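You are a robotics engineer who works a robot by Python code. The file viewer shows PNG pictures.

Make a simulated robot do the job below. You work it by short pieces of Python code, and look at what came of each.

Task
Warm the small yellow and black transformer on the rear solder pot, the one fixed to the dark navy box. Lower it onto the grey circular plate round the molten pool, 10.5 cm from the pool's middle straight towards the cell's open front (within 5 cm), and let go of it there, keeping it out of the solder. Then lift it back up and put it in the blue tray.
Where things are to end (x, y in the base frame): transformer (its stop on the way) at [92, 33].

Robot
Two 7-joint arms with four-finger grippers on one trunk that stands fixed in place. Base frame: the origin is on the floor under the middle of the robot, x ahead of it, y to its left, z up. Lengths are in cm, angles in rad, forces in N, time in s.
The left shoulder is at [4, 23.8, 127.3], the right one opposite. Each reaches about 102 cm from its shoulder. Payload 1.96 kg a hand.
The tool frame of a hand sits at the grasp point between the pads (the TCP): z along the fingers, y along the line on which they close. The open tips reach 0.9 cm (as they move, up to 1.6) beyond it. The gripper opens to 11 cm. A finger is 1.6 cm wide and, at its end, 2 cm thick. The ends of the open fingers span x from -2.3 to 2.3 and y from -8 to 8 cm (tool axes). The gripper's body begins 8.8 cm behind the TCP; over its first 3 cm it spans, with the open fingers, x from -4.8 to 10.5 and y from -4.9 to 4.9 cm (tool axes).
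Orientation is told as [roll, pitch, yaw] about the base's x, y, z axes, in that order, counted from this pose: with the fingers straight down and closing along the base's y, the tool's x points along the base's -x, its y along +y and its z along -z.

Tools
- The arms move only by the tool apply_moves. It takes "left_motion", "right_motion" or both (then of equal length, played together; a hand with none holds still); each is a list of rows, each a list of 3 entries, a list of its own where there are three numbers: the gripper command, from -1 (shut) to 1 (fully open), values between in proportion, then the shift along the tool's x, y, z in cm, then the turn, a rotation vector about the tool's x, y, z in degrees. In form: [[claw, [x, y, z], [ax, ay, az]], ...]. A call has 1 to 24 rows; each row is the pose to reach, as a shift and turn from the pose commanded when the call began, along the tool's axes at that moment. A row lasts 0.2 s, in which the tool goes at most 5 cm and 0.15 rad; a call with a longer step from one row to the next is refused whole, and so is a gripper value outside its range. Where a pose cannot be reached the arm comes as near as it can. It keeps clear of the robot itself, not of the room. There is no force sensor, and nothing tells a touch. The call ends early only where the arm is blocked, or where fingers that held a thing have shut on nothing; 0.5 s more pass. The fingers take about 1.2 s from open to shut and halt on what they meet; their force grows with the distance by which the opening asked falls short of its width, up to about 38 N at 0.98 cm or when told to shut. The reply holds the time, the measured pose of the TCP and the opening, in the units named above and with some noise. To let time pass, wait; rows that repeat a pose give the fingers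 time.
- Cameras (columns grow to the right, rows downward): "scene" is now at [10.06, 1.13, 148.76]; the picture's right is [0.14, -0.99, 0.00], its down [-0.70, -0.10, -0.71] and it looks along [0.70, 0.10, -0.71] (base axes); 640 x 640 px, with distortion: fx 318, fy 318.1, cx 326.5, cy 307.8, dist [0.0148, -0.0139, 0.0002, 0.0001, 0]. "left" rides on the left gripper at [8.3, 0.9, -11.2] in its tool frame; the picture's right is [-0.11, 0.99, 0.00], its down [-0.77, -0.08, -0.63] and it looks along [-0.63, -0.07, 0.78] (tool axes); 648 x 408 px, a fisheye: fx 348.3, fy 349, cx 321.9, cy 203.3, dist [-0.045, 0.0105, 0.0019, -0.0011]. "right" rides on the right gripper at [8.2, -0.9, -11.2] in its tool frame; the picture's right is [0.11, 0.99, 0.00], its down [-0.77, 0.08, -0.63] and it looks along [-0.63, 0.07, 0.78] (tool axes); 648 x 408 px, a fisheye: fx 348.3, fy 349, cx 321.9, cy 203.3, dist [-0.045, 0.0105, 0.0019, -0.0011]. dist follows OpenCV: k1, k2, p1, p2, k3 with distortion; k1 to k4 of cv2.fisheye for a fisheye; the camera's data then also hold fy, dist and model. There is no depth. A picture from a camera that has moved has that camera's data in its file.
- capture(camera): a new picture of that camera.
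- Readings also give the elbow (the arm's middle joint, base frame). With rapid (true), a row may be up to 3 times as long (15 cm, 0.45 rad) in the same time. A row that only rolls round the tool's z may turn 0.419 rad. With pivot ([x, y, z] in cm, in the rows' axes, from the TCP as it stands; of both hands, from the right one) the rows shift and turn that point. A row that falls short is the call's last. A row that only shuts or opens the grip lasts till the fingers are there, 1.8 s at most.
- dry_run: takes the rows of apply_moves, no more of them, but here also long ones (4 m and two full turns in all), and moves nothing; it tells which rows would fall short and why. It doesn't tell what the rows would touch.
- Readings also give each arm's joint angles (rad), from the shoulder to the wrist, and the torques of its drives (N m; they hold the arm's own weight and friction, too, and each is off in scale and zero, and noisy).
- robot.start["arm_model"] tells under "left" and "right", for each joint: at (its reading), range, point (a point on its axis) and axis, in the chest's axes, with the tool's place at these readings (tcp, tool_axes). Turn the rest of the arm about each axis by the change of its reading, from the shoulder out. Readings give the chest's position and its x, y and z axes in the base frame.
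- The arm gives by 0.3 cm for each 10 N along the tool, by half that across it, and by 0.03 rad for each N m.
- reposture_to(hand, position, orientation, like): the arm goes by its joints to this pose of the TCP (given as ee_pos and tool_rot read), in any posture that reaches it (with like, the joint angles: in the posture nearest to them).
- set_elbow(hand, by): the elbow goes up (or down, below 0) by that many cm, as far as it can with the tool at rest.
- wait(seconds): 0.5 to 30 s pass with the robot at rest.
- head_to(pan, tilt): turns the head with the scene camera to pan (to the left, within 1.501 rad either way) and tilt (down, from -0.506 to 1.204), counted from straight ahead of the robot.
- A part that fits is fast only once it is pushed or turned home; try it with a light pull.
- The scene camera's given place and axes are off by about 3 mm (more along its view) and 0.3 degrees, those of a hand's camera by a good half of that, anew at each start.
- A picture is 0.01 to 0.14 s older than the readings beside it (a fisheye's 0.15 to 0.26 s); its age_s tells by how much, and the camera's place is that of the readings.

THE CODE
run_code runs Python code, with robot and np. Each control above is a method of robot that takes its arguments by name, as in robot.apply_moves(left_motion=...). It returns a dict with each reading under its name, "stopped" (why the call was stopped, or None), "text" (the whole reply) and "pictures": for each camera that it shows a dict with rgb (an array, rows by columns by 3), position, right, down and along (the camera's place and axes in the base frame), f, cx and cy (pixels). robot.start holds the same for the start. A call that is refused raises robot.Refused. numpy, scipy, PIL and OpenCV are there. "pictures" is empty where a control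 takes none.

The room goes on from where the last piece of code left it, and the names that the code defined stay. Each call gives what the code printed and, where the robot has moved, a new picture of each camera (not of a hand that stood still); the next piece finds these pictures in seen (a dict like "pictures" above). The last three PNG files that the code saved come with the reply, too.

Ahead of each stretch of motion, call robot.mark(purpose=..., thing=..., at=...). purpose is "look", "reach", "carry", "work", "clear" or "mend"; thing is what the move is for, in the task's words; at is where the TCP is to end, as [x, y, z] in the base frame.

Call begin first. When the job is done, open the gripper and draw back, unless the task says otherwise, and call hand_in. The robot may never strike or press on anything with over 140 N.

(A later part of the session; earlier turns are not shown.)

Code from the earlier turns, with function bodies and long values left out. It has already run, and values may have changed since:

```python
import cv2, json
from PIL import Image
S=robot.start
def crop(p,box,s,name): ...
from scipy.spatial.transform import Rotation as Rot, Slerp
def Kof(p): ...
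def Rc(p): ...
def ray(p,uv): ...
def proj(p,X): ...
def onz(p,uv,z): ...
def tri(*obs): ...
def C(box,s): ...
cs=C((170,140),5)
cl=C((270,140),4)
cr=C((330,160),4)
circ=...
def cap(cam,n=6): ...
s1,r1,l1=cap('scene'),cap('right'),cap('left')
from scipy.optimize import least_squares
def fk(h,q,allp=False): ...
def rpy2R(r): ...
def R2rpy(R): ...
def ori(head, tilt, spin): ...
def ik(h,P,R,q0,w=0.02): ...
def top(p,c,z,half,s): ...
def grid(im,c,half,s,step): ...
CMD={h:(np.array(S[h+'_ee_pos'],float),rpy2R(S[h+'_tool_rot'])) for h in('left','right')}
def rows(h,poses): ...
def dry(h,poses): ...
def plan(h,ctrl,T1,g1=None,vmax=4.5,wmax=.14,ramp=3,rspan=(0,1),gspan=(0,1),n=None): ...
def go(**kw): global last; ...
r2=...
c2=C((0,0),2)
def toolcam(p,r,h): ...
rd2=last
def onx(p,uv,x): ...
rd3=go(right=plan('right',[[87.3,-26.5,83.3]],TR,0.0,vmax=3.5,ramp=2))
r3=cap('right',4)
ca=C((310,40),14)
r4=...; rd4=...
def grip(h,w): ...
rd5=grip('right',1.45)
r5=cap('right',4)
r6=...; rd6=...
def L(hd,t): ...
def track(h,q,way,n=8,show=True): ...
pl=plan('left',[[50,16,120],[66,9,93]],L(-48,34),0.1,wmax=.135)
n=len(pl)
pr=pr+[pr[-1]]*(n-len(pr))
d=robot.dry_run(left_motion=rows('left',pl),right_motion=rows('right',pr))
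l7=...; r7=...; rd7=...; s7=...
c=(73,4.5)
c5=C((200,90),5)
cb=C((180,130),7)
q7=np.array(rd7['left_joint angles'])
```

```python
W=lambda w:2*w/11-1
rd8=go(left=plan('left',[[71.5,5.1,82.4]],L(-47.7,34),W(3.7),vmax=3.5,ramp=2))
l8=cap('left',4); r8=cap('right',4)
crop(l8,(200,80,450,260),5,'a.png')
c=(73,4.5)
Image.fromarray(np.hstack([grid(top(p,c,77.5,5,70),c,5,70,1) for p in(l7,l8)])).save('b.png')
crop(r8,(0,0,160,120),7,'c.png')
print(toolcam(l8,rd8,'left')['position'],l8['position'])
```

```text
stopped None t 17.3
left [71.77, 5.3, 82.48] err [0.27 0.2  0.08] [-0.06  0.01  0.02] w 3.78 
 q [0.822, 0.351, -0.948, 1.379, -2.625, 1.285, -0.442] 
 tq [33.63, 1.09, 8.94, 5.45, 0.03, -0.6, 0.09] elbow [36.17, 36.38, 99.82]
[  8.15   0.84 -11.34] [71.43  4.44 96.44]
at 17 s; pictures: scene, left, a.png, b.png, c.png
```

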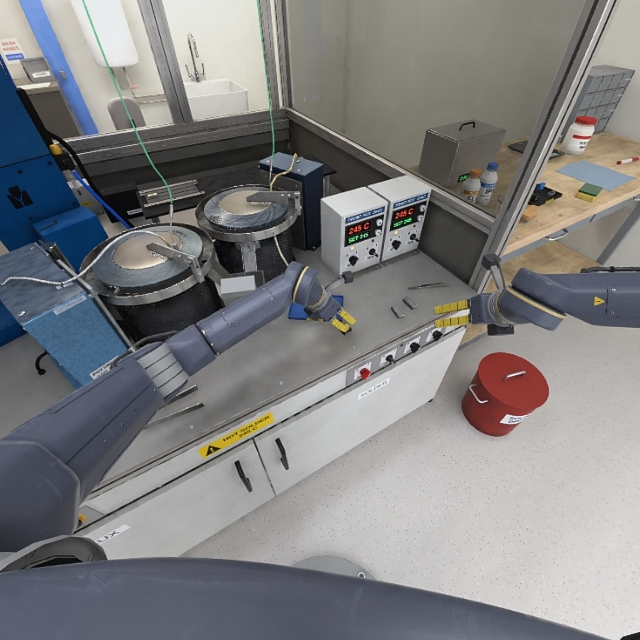

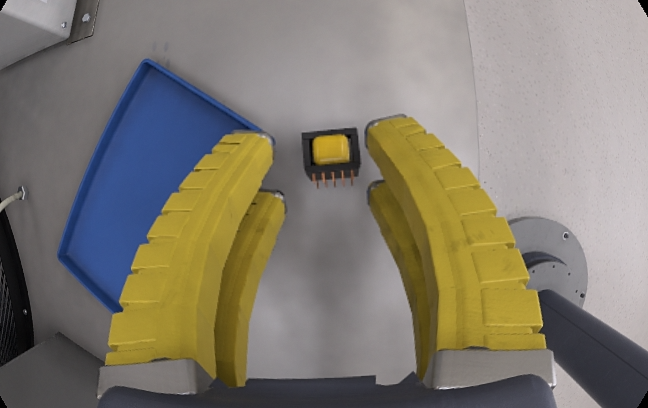

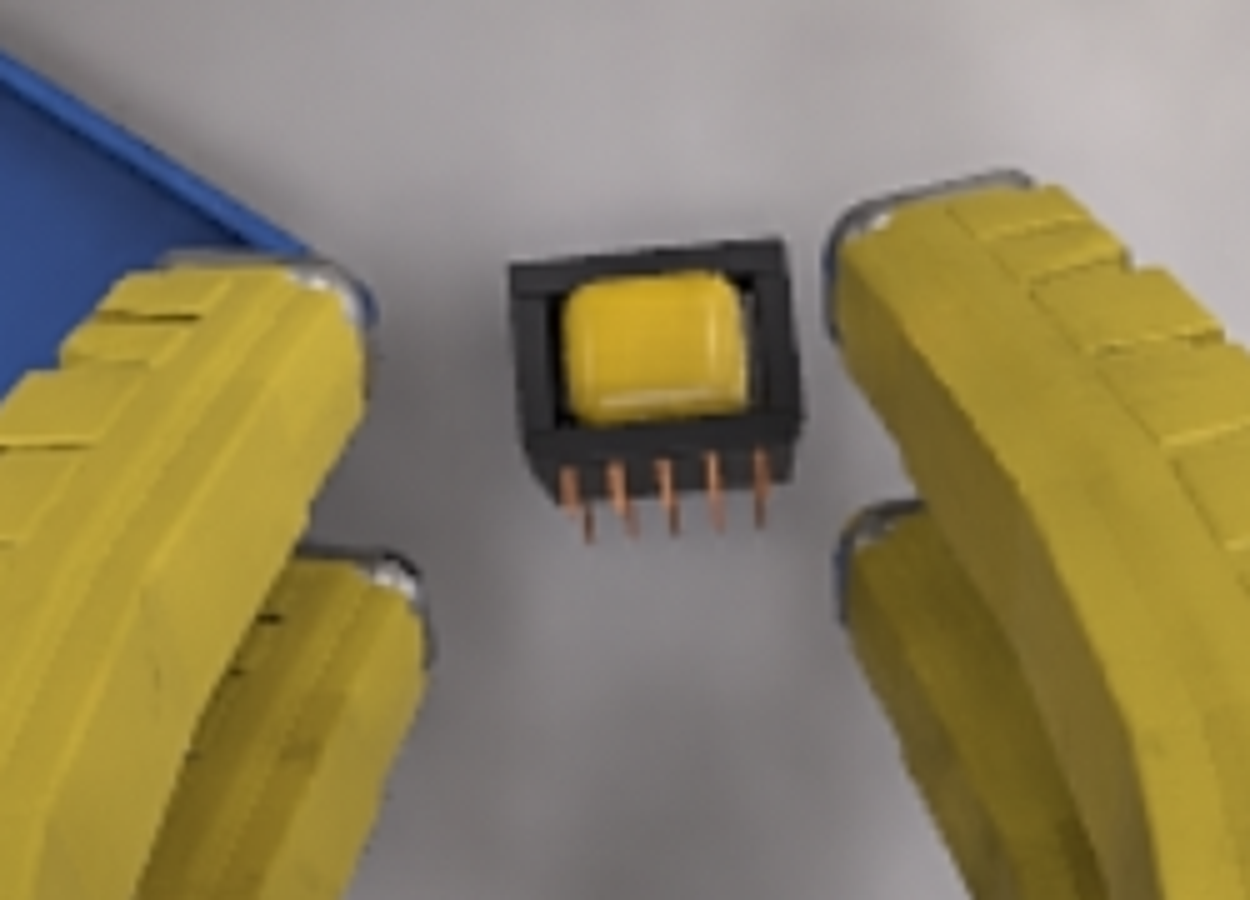

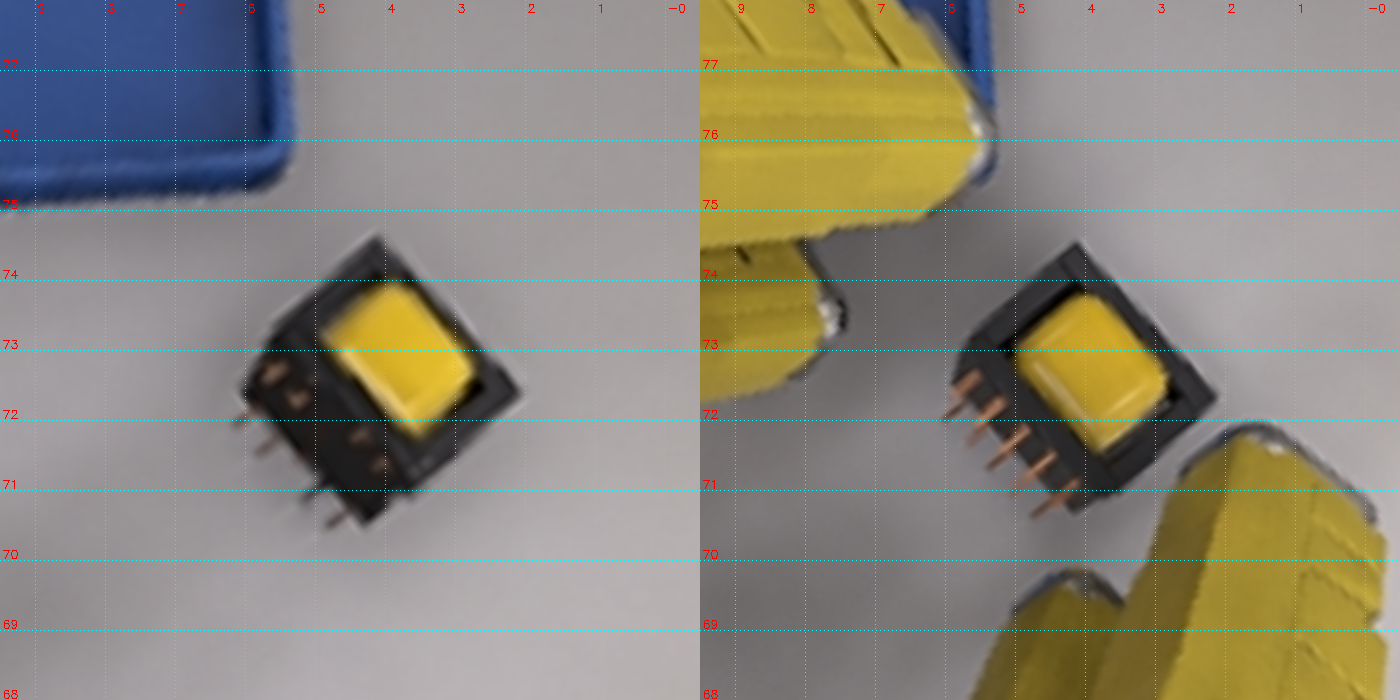

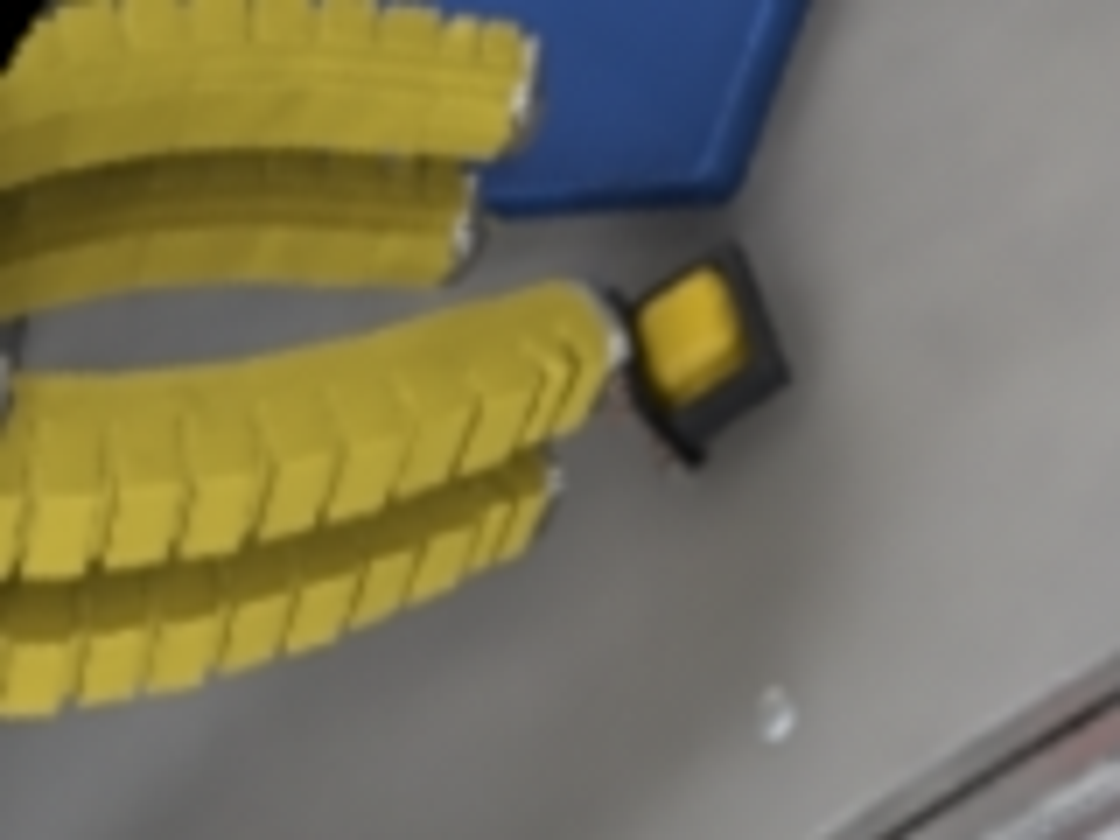

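```python
c8=C((200,80),5);c7=C((280,62),16);cr7=C((78,26),20);cr8=C((0,0),7)
def nomcam(p,h):
    q=dict(p);s=1 if h=='left' else -1
    return q
def meancam(pairs,h):
    ts=[toolcam(p,r,h) for p,r in pairs];q=dict(ts[0])
    for k in('position','right','down','along'): q[k]=np.mean([t[k] for t in ts],0)
    return q
tR=meancam([(r1,S),(r2,rd2),(r3,rd3),(r4,rd4),(r5,rd5),(r6,rd6),(r7,rd7)],'right');tL=meancam([(l1,S),(l7,rd7),(l8,rd8)],'left')
print(tR['position'],tL['position']); tL['position']=np.array([8.28,.87,-11.22])
for uv,x in [((492,270),1.5),((760,302),1.5),((467,570),-1.5),((720,600),-1.5)]: print('R',onx(tR,c5(*uv),x))
for uv,x in [((366,352),1.5),((826,292),1.5),((431,630),-1.5),((837,580),-1.5),((1020,170),2.1),((165,252),2.1),((1060,187),2.3),((120,275),2.3),((1125,250),2.3),((62,345),2.3)]: print('L',onx(tL,c8(*uv),x))
print('TL',*tri((l8,c8(509,263)),(l7,c7(148,225)),(r7,cr7(533,155))),*tri((l8,c8(509,263)),(l7,c7(148,225))))
print('TR',*tri((l8,c8(783,237)),(l7,c7(712,157))))
print('base low R',*tri((l8,c8(792,481)),(l7,c7(738,680)),(r7,cr7(428,820))),*tri((l8,c8(792,481)),(l7,c7(738,680))))
print('base low L',*tri((l8,c8(558,507)),(l7,c7(255,735))))
print('tip lower left',*tri((l8,c8(431,630)),(r8,cr8(455,277))),'upper left',*tri((l8,c8(366,352)),(r8,cr8(505,152))))
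print('tray RR',*tri((l8,(146.5,58.5)),(l7,c2(373,68))),'bolt',*tri((l8,(85.5,17.5)),(l7,c2(272,13))),'cable',*tri((l8,(22,192)),(l7,c2(155,267))))
crop(r8,(40,10,130,85),12,'c.png');crop(l8,(290,115,375,200),11,'a.png')
```

```text
[  8.21  -0.84 -11.22] [  8.29   0.72 -11.26]
R [ 1.5  -1.06  0.69]
R [1.5  1.05 0.58]
R [-1.5  -1.08  0.65]
R [-1.5   1.16  0.52]
L [ 1.5  -1.86  0.85]
L [1.5  1.87 1.13]
L [-1.5  -1.84  0.96]
L [-1.5   1.87  1.2 ]
L [2.1  3.63 1.95]
L [ 2.1  -3.69  1.97]
L [2.3  3.8  1.16]
L [ 2.3  -3.87  1.22]
L [2.3  4.05 0.03]
L [ 2.3  -4.08  0.12]
TL [74.55  4.1  77.18] [0.05 0.18 0.22] [74.51  4.14 77.85] [0.03 0.03]
TR [72.31  2.09 77.79] [0.02 0.02]
base low R [70.56  4.12 75.8 ] [0.01 0.16 0.17] [70.61  4.15 76.45] [0.03 0.03]
base low L [72.56  6.   76.61] [0.02 0.02]
tip lower left [72.41  7.34 80.64] [0.17 0.17] upper left [74.03  5.52 82.43] [0.21 0.21]
tray RR [86.67  6.04 76.73] [0. 0.] bolt [95.84  6.35 76.35] [0.03 0.03] cable [92.91 22.04 76.44] [0.05 0.05]
at 17 s; pictures: c.png, a.png
```

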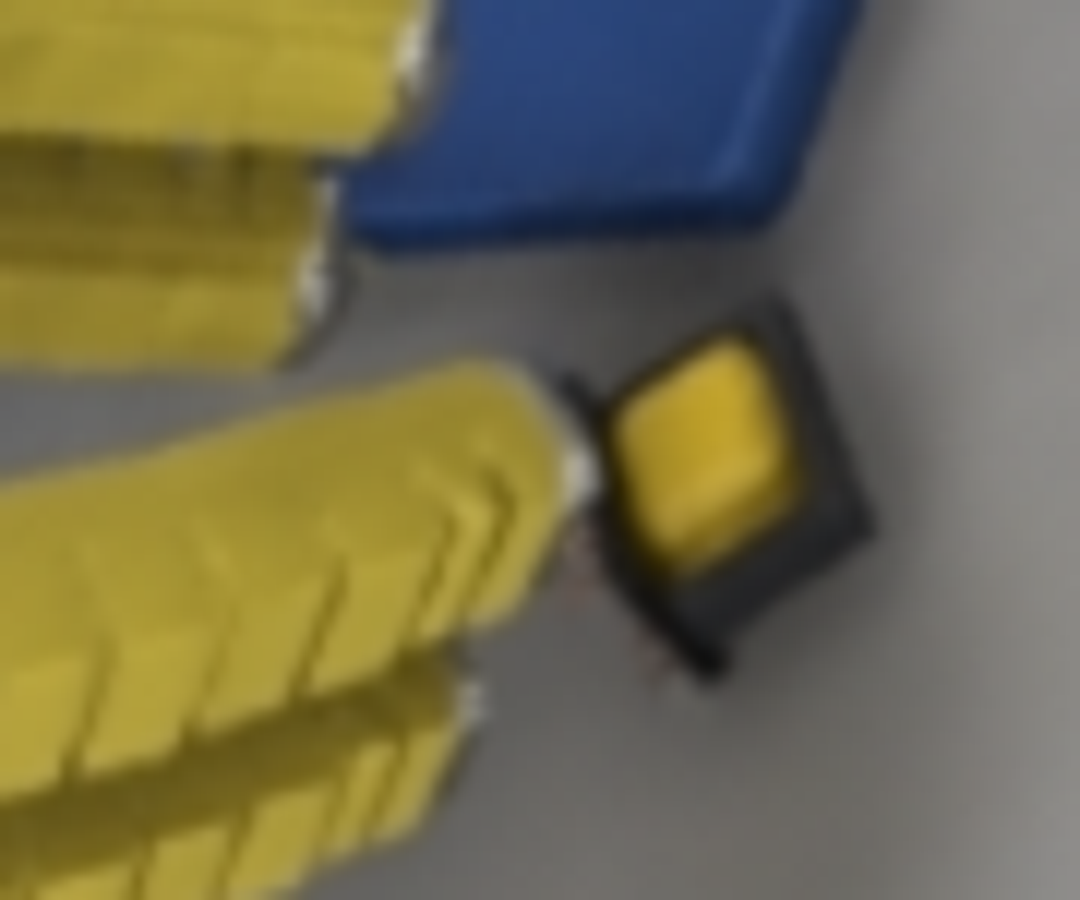

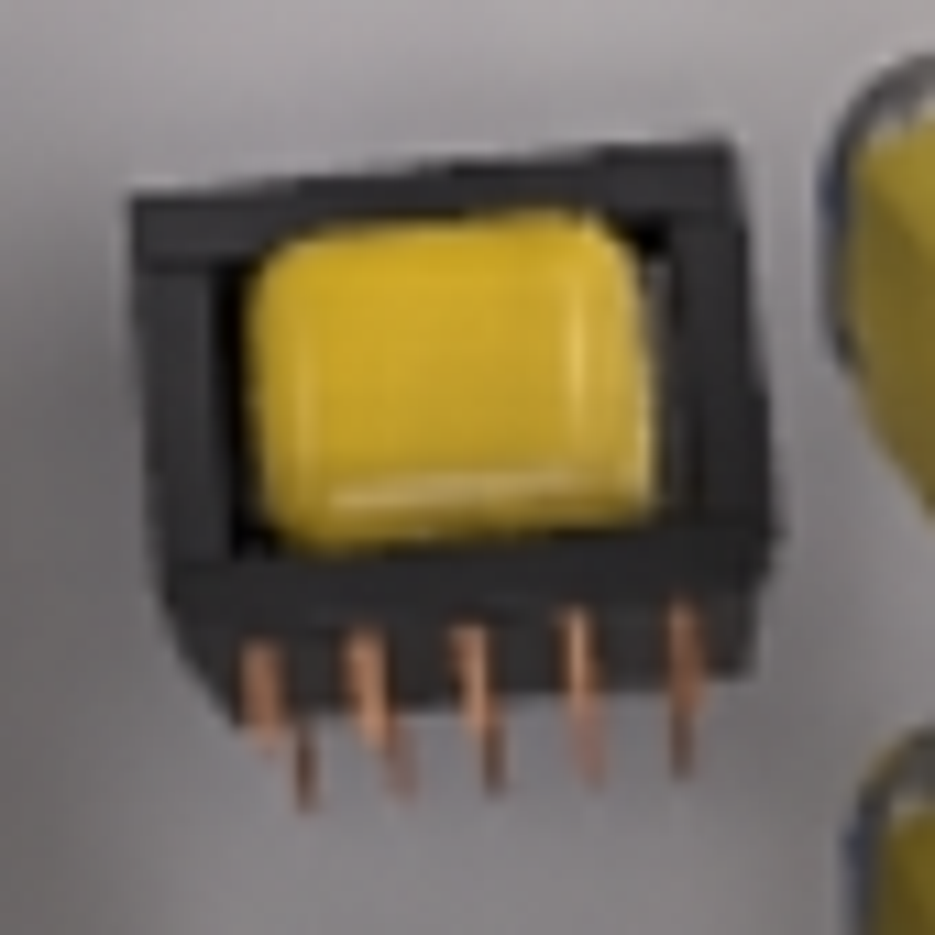

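```python
V={'s':(s7,'s'),'r1':(r1,'r'),'r2':(r2,'r'),'r3':(r3,'r'),'r4':(r4,'r'),'r6':(r6,'r'),'r7':(r7,'r'),'l1':(l1,'l'),'l7':(l7,'l'),'l8':(l8,'l')}
def blob(p,uv,r=4):
    g=p['rgb'].astype(float).mean(2);u,v=uv
    for i in range(3):
        x,y=int(round(u)),int(round(v));w=g[y-r:y+r+1,x-r:x+r+1];b=np.median(np.r_[w[0],w[-1],w[:,0],w[:,-1]]);w=np.clip(w-b-.3*(w.max()-b),0,.3*(w.max()-b))
        yy,xx=np.mgrid[-r:r+1,-r:r+1];u,v=x+(w*xx).sum()/w.sum(),y+(w*yy).sum()/w.sum()
    return (u,v)
OB={
'S1':{'s':blob(s1,(415,317),3),'r1':blob(r1,(261.6,184.8),3),'r2':blob(r2,c2(432,202),7),'r4':blob(r4,(115,226),10),'r6':blob(r6,(580,98.5),7),'r7':blob(r7,(289,8),6)},
'S2':{'s':blob(s7,(354,346.7),3),'r1':blob(r1,c2(685,295),3),'r2':blob(r2,c2(79,323),6),'r6':blob(r6,(341.7,260.7),10),'r7':blob(r7,(111,101.5),6),'l7':blob(l7,c2(768,202),7)},
'S3':{'r2':blob(r2,c2(908,125),7),'r3':blob(r3,c2(968,296),9),'r4':blob(r4,(514.5,168.5),10)},
'S4':{'s':blob(s1,(281,382.5),3),'r1':blob(r1,(431,108),4),'l1':blob(l1,(342,91),4),'l7':blob(l7,(384.5,342),7)},
'S5':{'s':blob(s1,(191,426),3),'r1':blob(r1,(514,74.5),3),'l1':blob(l1,(426,31),4)},
'cable':{'s':cs(650,703),'l1':cl(334,362),'r1':cr(257,314),'l7':c2(155,267),'l8':(22,192)},
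'foot':{'s':cs(720,540),'l1':cl(306,541),'r1':cr(163,478),'l7':c2(44,108)},
'bolt':{'l8':(85.5,17.5),'l7':c2(272,13)},
'screw':{'s':cs(643,151),'l1':cl(386,873),'r1':cr(248,808)},
'navy':{'s':cs(671,181),'l1':cl(357,849),'r1':cr(232,782)},
'ctr':{'s':cs(754,296),'l1':cl(258,754),'r1':cr(164,685)},
'TL':{'l8':c8(509,263),'l7':c7(148,225),'r7':cr7(533,155),'r6':c5(515,124)},
'TR':{'l8':c8(783,237),'l7':c7(712,157),'r6':c5(679,352)},
'BR':{'l8':c8(792,481),'l7':c7(738,680),'r7':cr7(428,820)},
'BL':{'l8':c8(558,507),'l7':c7(255,735)},
'tRR':{'l8':(146.5,59.5),'l7':c2(373,70)},
'tRL':{'l8':(58.5,257),'l7':c2(216,350)},
'b1':{'s':cb(717,456),'l1':cl(440,746)},'b2':{'s':cb(763,457),'l1':cl(407,750),'r1':cr(320,690)},'or':{'s':cs(516,466),'l1':cl(457,552)},
'cFL':{'r2':ca(392,183),'r3':c2(623,298),'r4':c5(555,389)},'cFR':{'r2':ca(543,197),'r3':c2(657,299),'r4':c5(662,397)},
}
def BA(V,OB,flat=('S1','S2','S3','S4','S5')):
    vs=list(V);ps=list(OB);X0=np.array([tri(*[(V[v][0],uv) for v,uv in OB[k].items()])[0] for k in ps]);ms='srl'
    obs=[(vs.index(v),j,Rc(V[v][0]).T@ray(V[v][0],uv)[1]) for j,k in enumerate(ps) for v,uv in OB[k].items()]
    def un(x):
        m=x[:18].reshape(3,6);e=x[18:18+6*len(vs)].reshape(-1,6);X=X0+x[18+6*len(vs):].reshape(-1,3);cams=[]
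        for i,v in enumerate(vs):
            p,k=V[v];mm=m[ms.index(k)];R=Rc(p)
            cams.append((p['position']+R@mm[:3]+e[i,:3],R@Rot.from_rotvec((mm[3:]+e[i,3:])/57.3).as_matrix()))
        return m,e,X,cams
    def f(x):
        m,e,X,cams=un(x);r=[(m/np.array([[.3]*3+[.3]*3,[.12]*3+[.17]*3,[.12]*3+[.17]*3])).ravel(),(e/np.array([.15]*3+[.15]*3)).ravel()]
        for i,j,d in obs:
            c=cams[i][1].T@(X[j]-cams[i][0]);r.append((c/np.linalg.norm(c)-d)*340/.5)
        z=np.array([X[ps.index(k),2] for k in flat]);r.append((z-z.mean())/.02)
        return np.concatenate(r)
    s=least_squares(f,np.zeros(18+6*len(vs)+3*len(ps)),loss='soft_l1',f_scale=2);m,e,X,cams=un(s.x);out={}
    for v,(P,R) in zip(vs,cams):
        q=dict(V[v][0]);q.update(position=P,right=R[:,0],down=R[:,1],along=R[:,2]);out[v]=q;print(v,P-V[v][0]['position'],np.degrees(Rot.from_matrix(R@Rc(V[v][0]).T).as_rotvec()))
    print('cost',s.cost,m)
    return out,dict(zip(ps,X))
CA,XX=BA(V,OB)
for k,x in XX.items(): print(k,x)
print(np.linalg.norm(XX['TL']-XX['TR']))
```

```text
s [-0.59 -0.29  0.03] [-0.16  0.43 -0.04]
r1 [-0.09 -0.03 -0.04] [ 0.01  0.16 -0.05]
r2 [-0.06  0.05  0.06] [-0.04 -0.04  0.1 ]
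r3 [ 0.03  0.06 -0.  ] [ 0.03 -0.02 -0.08]
r4 [0.06 0.17 0.09] [ 0.05 -0.08 -0.02]
r6 [0.14 0.18 0.54] [ 0.01 -0.07  0.67]
r7 [ 0.04 -0.03  0.01] [ 0.03  0.01 -0.33]
l1 [ 0.14  0.03 -0.06] [-0.   -0.19  0.01]
l7 [-0.07 -0.03 -0.12] [ 0.08  0.04 -0.11]
l8 [ 0.04 -0.06 -0.19] [0.06 0.1  0.09]
cost 28.775692616201596 [[ 0.16  0.34 -0.38 -0.37  0.08 -0.03]
 [-0.04 -0.05 -0.07  0.06  0.    0.01]
 [ 0.03 -0.    0.09 -0.1   0.01  0.01]]
S1 [ 80.86 -17.43  75.65]
S2 [66.58  0.69 75.65]
S3 [ 95.13 -35.86  75.65]
S4 [52.14 18.78 75.65]
S5 [37.76 36.84 75.65]
cable [92.86 21.98 76.31]
foot [112.48  20.25  76.55]
bolt [95.65  6.32 76.29]
screw [114.67  24.87 105.64]
navy [111.82  22.64 104.95]
ctr [105.48  16.07 100.63]
TL [74.59  4.07 77.11]
TR [72.35  1.98 77.04]
BR [70.59  4.09 75.78]
BL [72.57  5.98 76.05]
tRR [86.54  6.08 76.59]
tRL [85.13 22.49 77.17]
b1 [100.5   27.32 103.5 ]
b2 [100.91  25.31 103.41]
or [88.05 27.68 97.72]
cFL [ 88.93 -25.53  78.83]
cFR [ 89.33 -26.34  78.7 ]
3.0642820661669403
at 17 s; pictures: none, as the robot has not moved
```

```python
def cmdcam(p,h='left',t=None):
    t=tL if t is None else t;P,T=CMD[h];q=dict(p);q['position']=P+T@t['position']
    for k in('right','down','along'): q[k]=T@t[k]
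    return q
k8=cmdcam(l8);zt=k8['position'][2]-19.15
A,B=onz(k8,c8(509,263),zt),onz(k8,c8(783,237),zt);print(A,B,np.degrees(np.arctan2(*(A-B)[1::-1])))
hv=np.array([np.cos(np.radians(-47.3)),np.sin(np.radians(-47.3)),0]);uv_=np.array([-hv[1],hv[0],0])
G=(A+B)/2+(0.77-1.42)*hv-0.1*uv_;G[2]=78.48;print(G,(G-CMD['left'][0])@np.array([hv,uv_]).T)
p=plan('left',[G-1.6*hv+[0,0,.4],G],L(-47.3,34),vmax=1.4,ramp=2)
print(np.array([x[0] for x in p]))
rd9=go(left=p)
l9=cap('left',4); r9=cap('right',4)
crop(l9,(200,100,450,280),5,'a.png');crop(r9,(40,0,150,90),10,'c.png')
```

```text
[74.42  3.72 77.18] [72.17  1.66 77.18] 42.53519072168063
[72.78  3.1  78.48] [ 2.34 -0.42]
[[71.54  4.96 81.82]
 [71.68  4.61 80.68]
 [71.94  4.16 79.6 ]
 [72.42  3.51 78.72]
 [72.78  3.1  78.48]]
stopped None t 18.6
left [72.59, 2.86, 78.37] err [-0.19 -0.24 -0.11] [0.08 0.2  0.05] w 3.78 
 q [0.803, 0.271, -0.953, 1.237, -2.627, 1.192, -0.457] 
 tq [34.58, 0.58, 7.81, 5.85, 0.05, -0.53, 0.04] elbow [36.52, 33.1, 98.64]
at 19 s; pictures: scene, left, a.png, c.png
```

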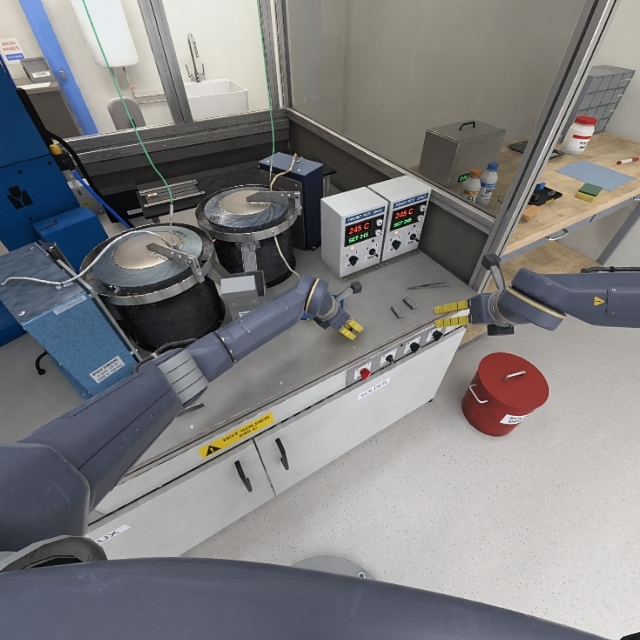

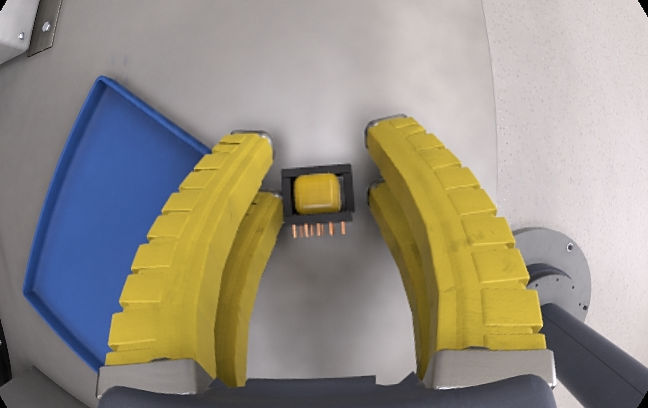

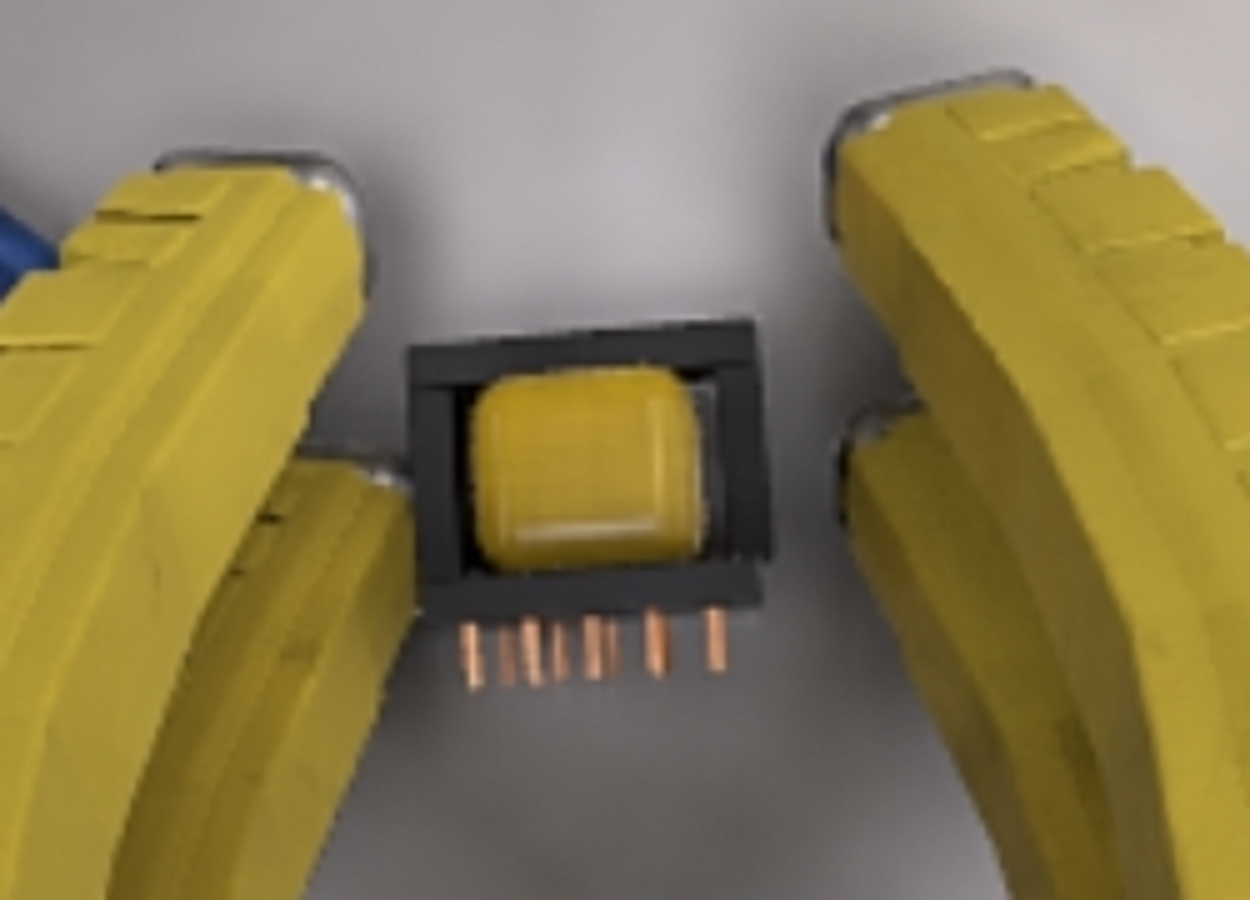

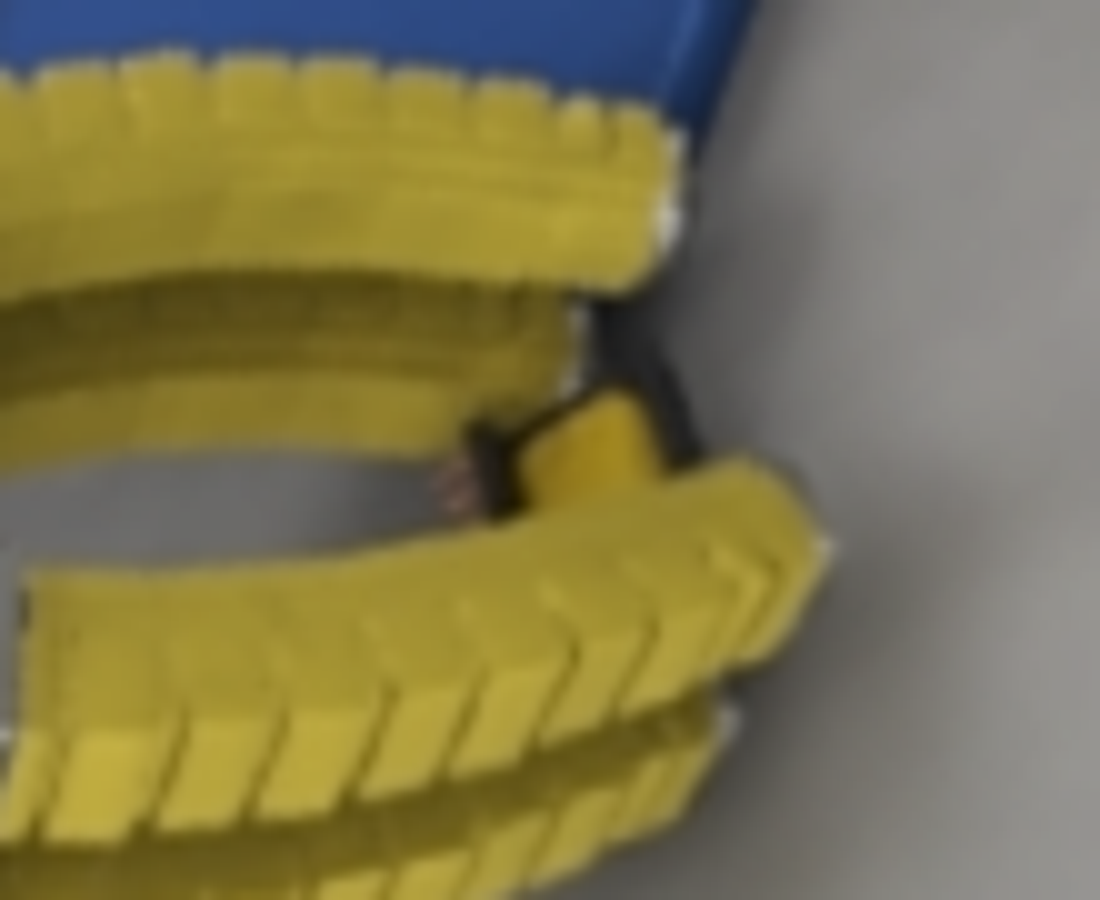

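```python
G2=G+0.42*hv+0.12*uv_;T=L(-47.3,34)
rd10=go(left=[(G2,T,W(3.3)),(G2,T,W(2.35))])
l10=cap('left',4); r10=cap('right',4)
crop(l10,(200,100,450,280),5,'a.png');crop(r10,(40,0,150,90),10,'c.png')
```

```text
stopped None t 19.5
left [73.08, 2.79, 78.55] err [-0.07 -0.08  0.07] [ 0.07  0.13 -0.03] w 3.0 
 q [0.812, 0.264, -0.953, 1.222, -2.623, 1.19, -0.464] 
 tq [33.57, -0.07, 7.09, 4.88, 0.07, -0.49, -0.03] elbow [36.83, 32.58, 98.75]
at 20 s; pictures: scene, left, a.png, c.png
```

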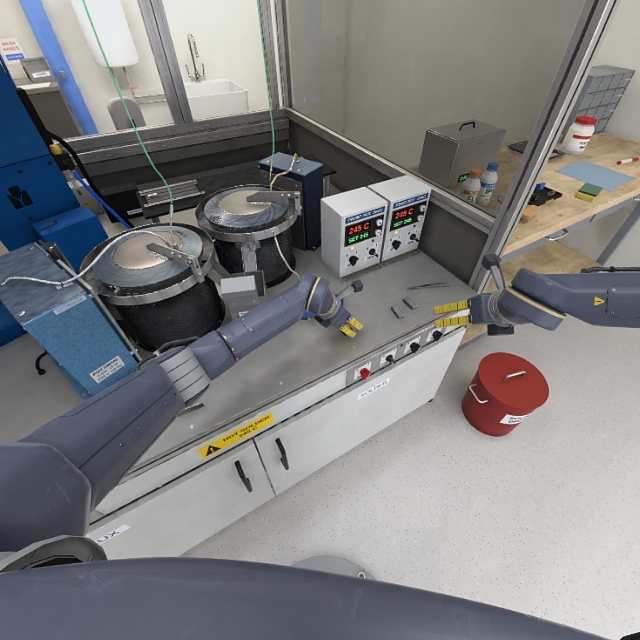

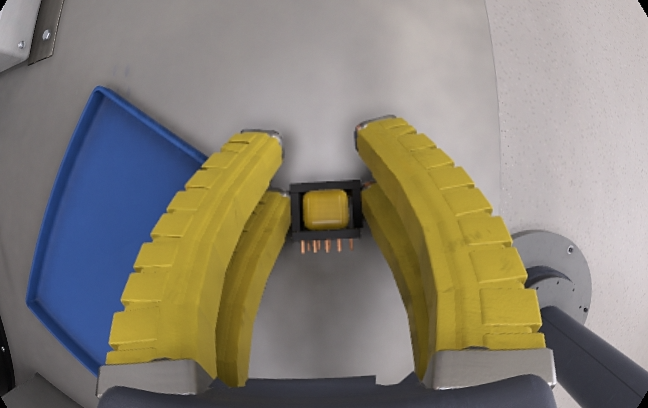

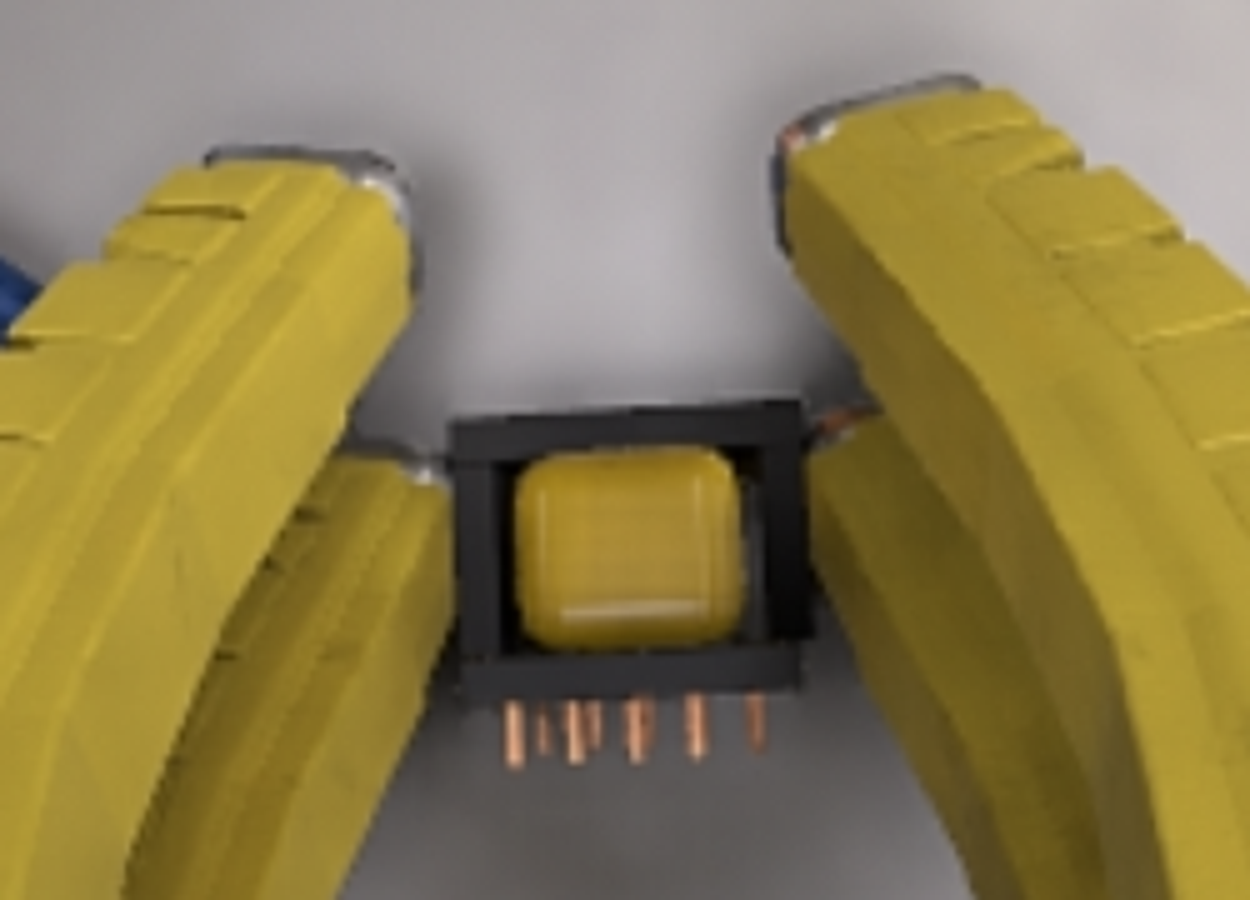

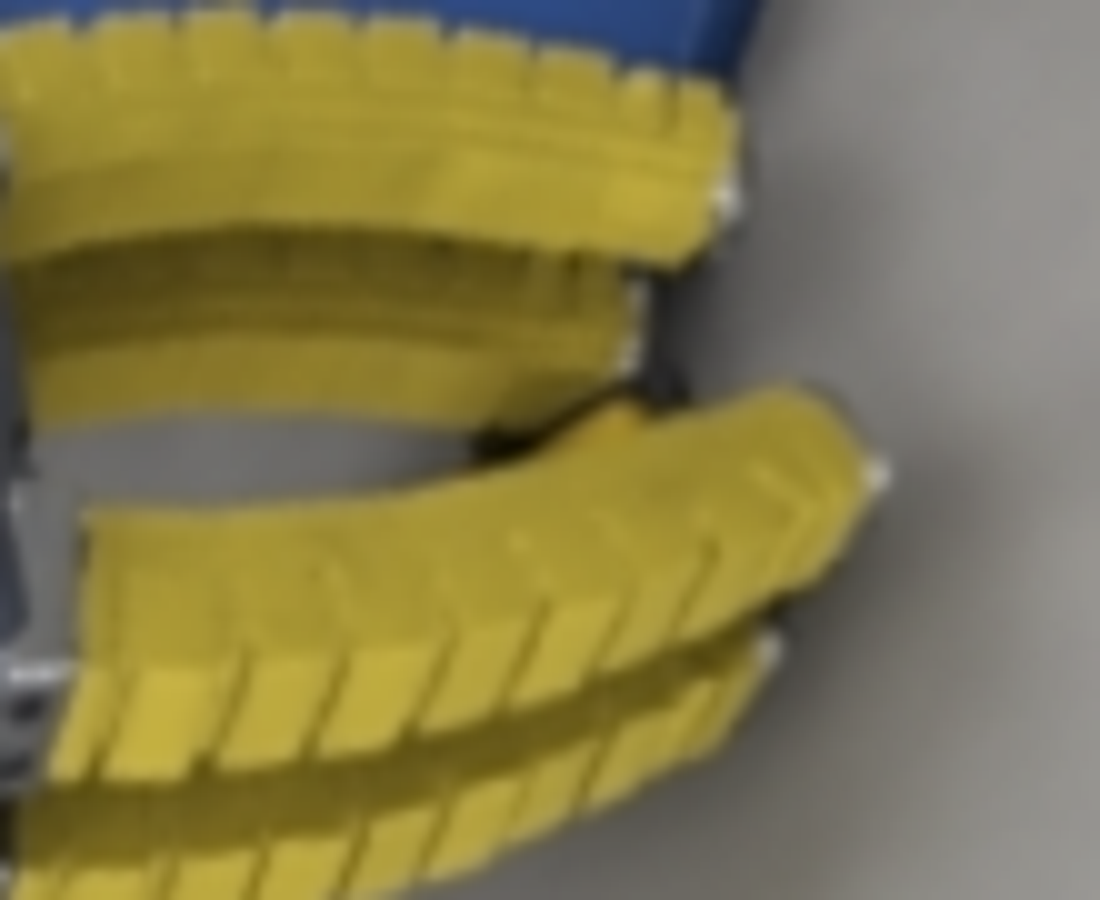

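```python
import time
robot.mark(purpose='carry',thing='small yellow and black transformer',at=[92.5,33.5,103])
rd11=go(left=plan('left',[G2+[-.3,0.1,2.5]],T,vmax=1.3,ramp=2))
def regist(a,b,box=(294,180,358,256)):
    m=np.zeros((408,648),np.uint8);m[box[1]:box[3],box[0]:box[2]]=255
    ga,gb=[cv2.cvtColor(x['rgb'],cv2.COLOR_RGB2GRAY).astype(np.float32) for x in(a,b)]
    cc,w=cv2.findTransformECC(ga,gb,np.eye(2,3,dtype=np.float32),cv2.MOTION_AFFINE,(3,100,1e-6),m,3)
    c=np.array([326,210,1.]);return round(cc,3),w@c-c[:2],(w[:,:2].ravel()-[1,0,0,1])*100
seq=[]
for i in range(3):
    r=robot.capture(camera='left');seq.append(r['pictures']['left']);print(r.get('clock'),r.get('left_gripper_width'),regist(l10,seq[-1]))
    if i<2: time.sleep(.8)
Image.fromarray(np.hstack([x['rgb'][160:270,275:380] for x in [l10]+seq])).resize((1680,440),Image.BICUBIC).save('a.png')
r11=cap('right',2);crop(r11,(20,0,130,90),10,'c.png')
```

```text
stopped None t 20.6
left [72.81, 2.64, 81.04] err [-0.04 -0.33  0.06] [0.03 0.09 0.08] w 3.0 
 q [0.857, 0.3, -1.011, 1.286, -2.599, 1.213, -0.4] 
 tq [35.03, -0.72, 8.91, 4.97, 0.1, -0.6, -0.01] elbow [37.77, 34.44, 100.27]
None None (0.962, array([-0.33, -1.47]), array([ 1.4 ,  1.43,  0.09, -1.25]))
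None None (0.966, array([-0.31, -1.33]), array([ 1.37,  1.37, -0.01, -1.71]))
None None (0.966, array([-0.32, -1.3 ]), array([ 1.39,  1.37, -0.1 , -1.85]))
at 21 s; pictures: scene, left, a.png, c.png
```

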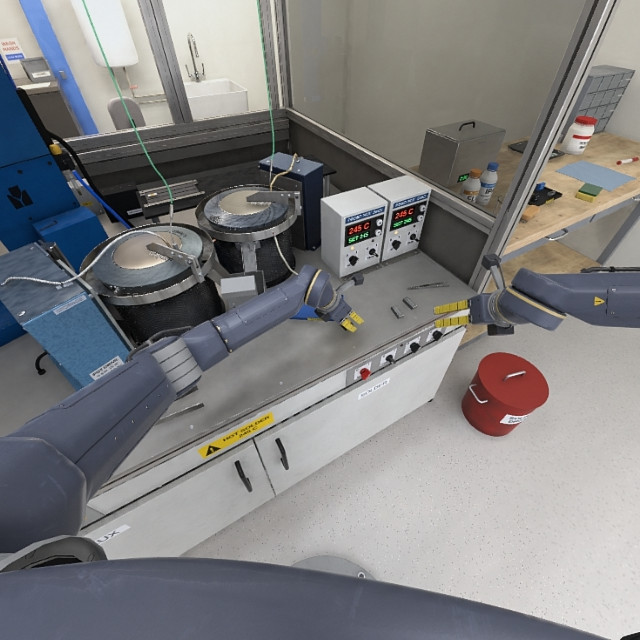

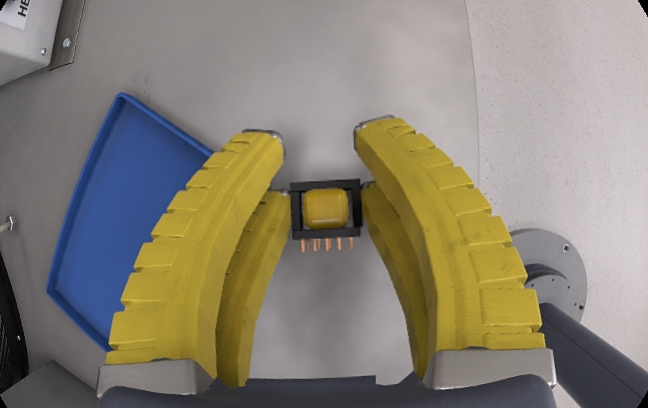

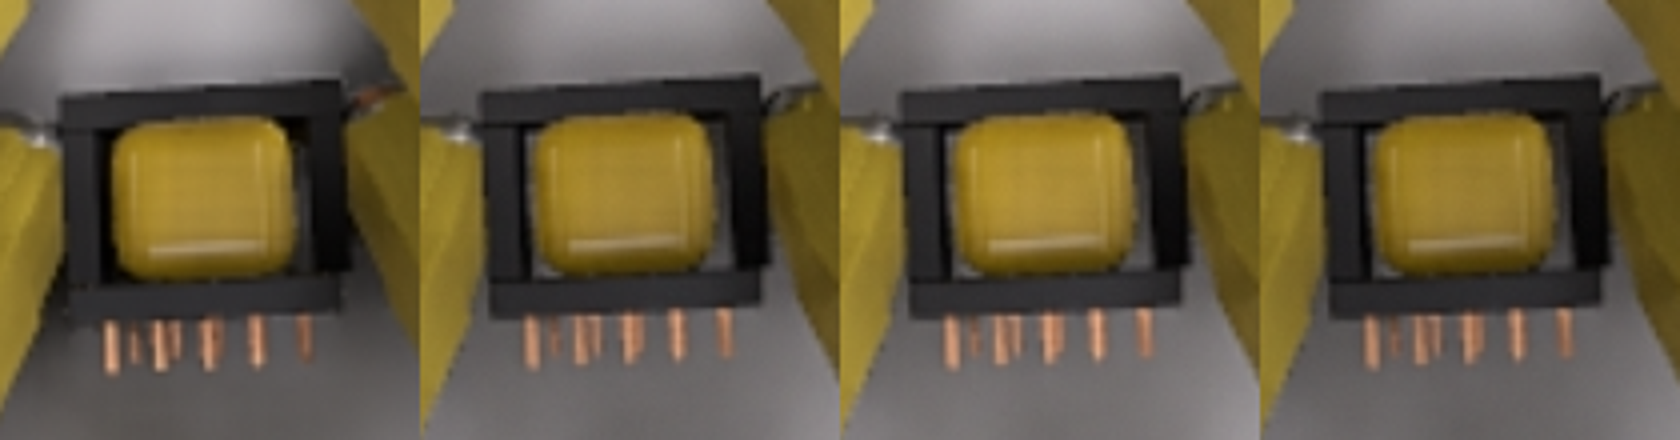

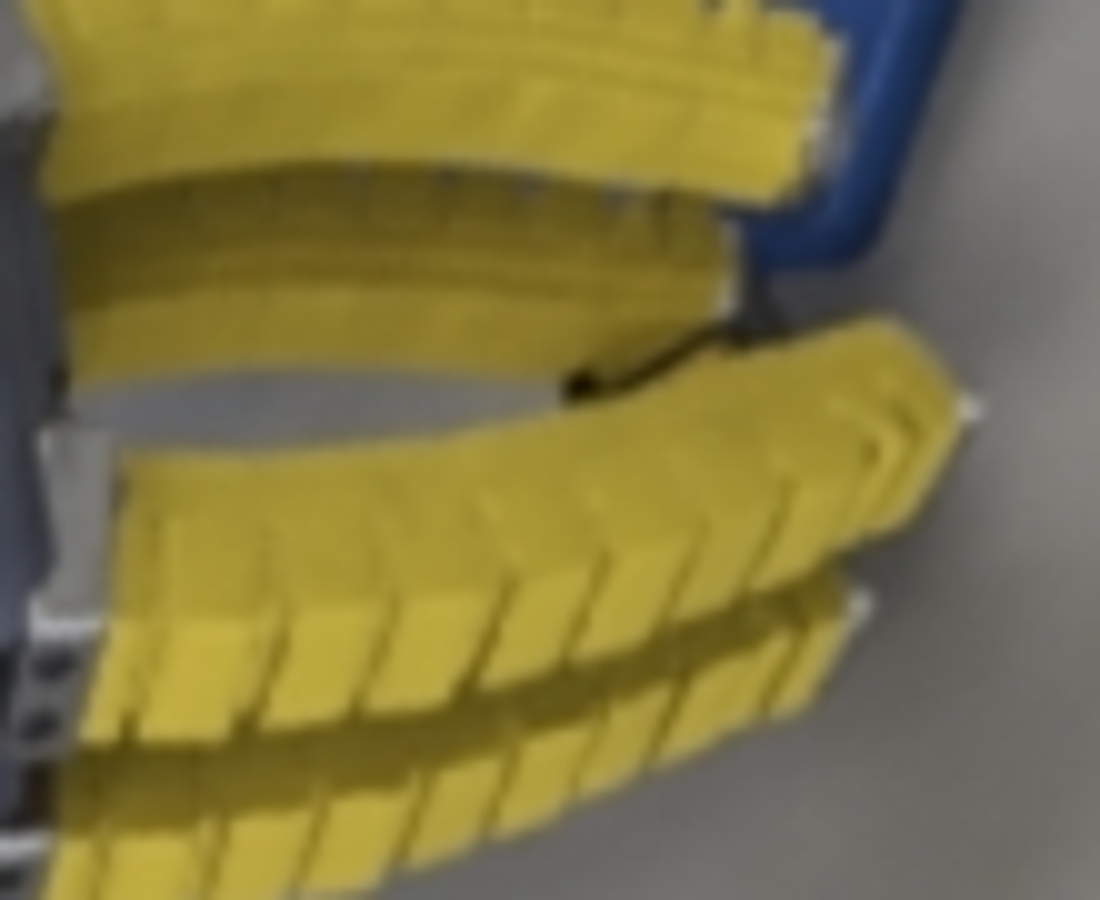

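```python
l11=cap('left',4)
r=robot.wait(seconds=2);print(r['clock'],r['left_gripper_width'])
l12=cap('left',4)
print(regist(l11,l12))
Image.fromarray(np.hstack([x['rgb'][165:265,280:375] for x in [l10,l11,l12]])).resize((1710,600),Image.BICUBIC).save('a.png')
```

```text
22.6 3.0
(0.999, array([ 0.02, -0.01]), array([ 0.47,  0.07, -0.02, -0.02]))
at 23 s; pictures: scene, a.png
```

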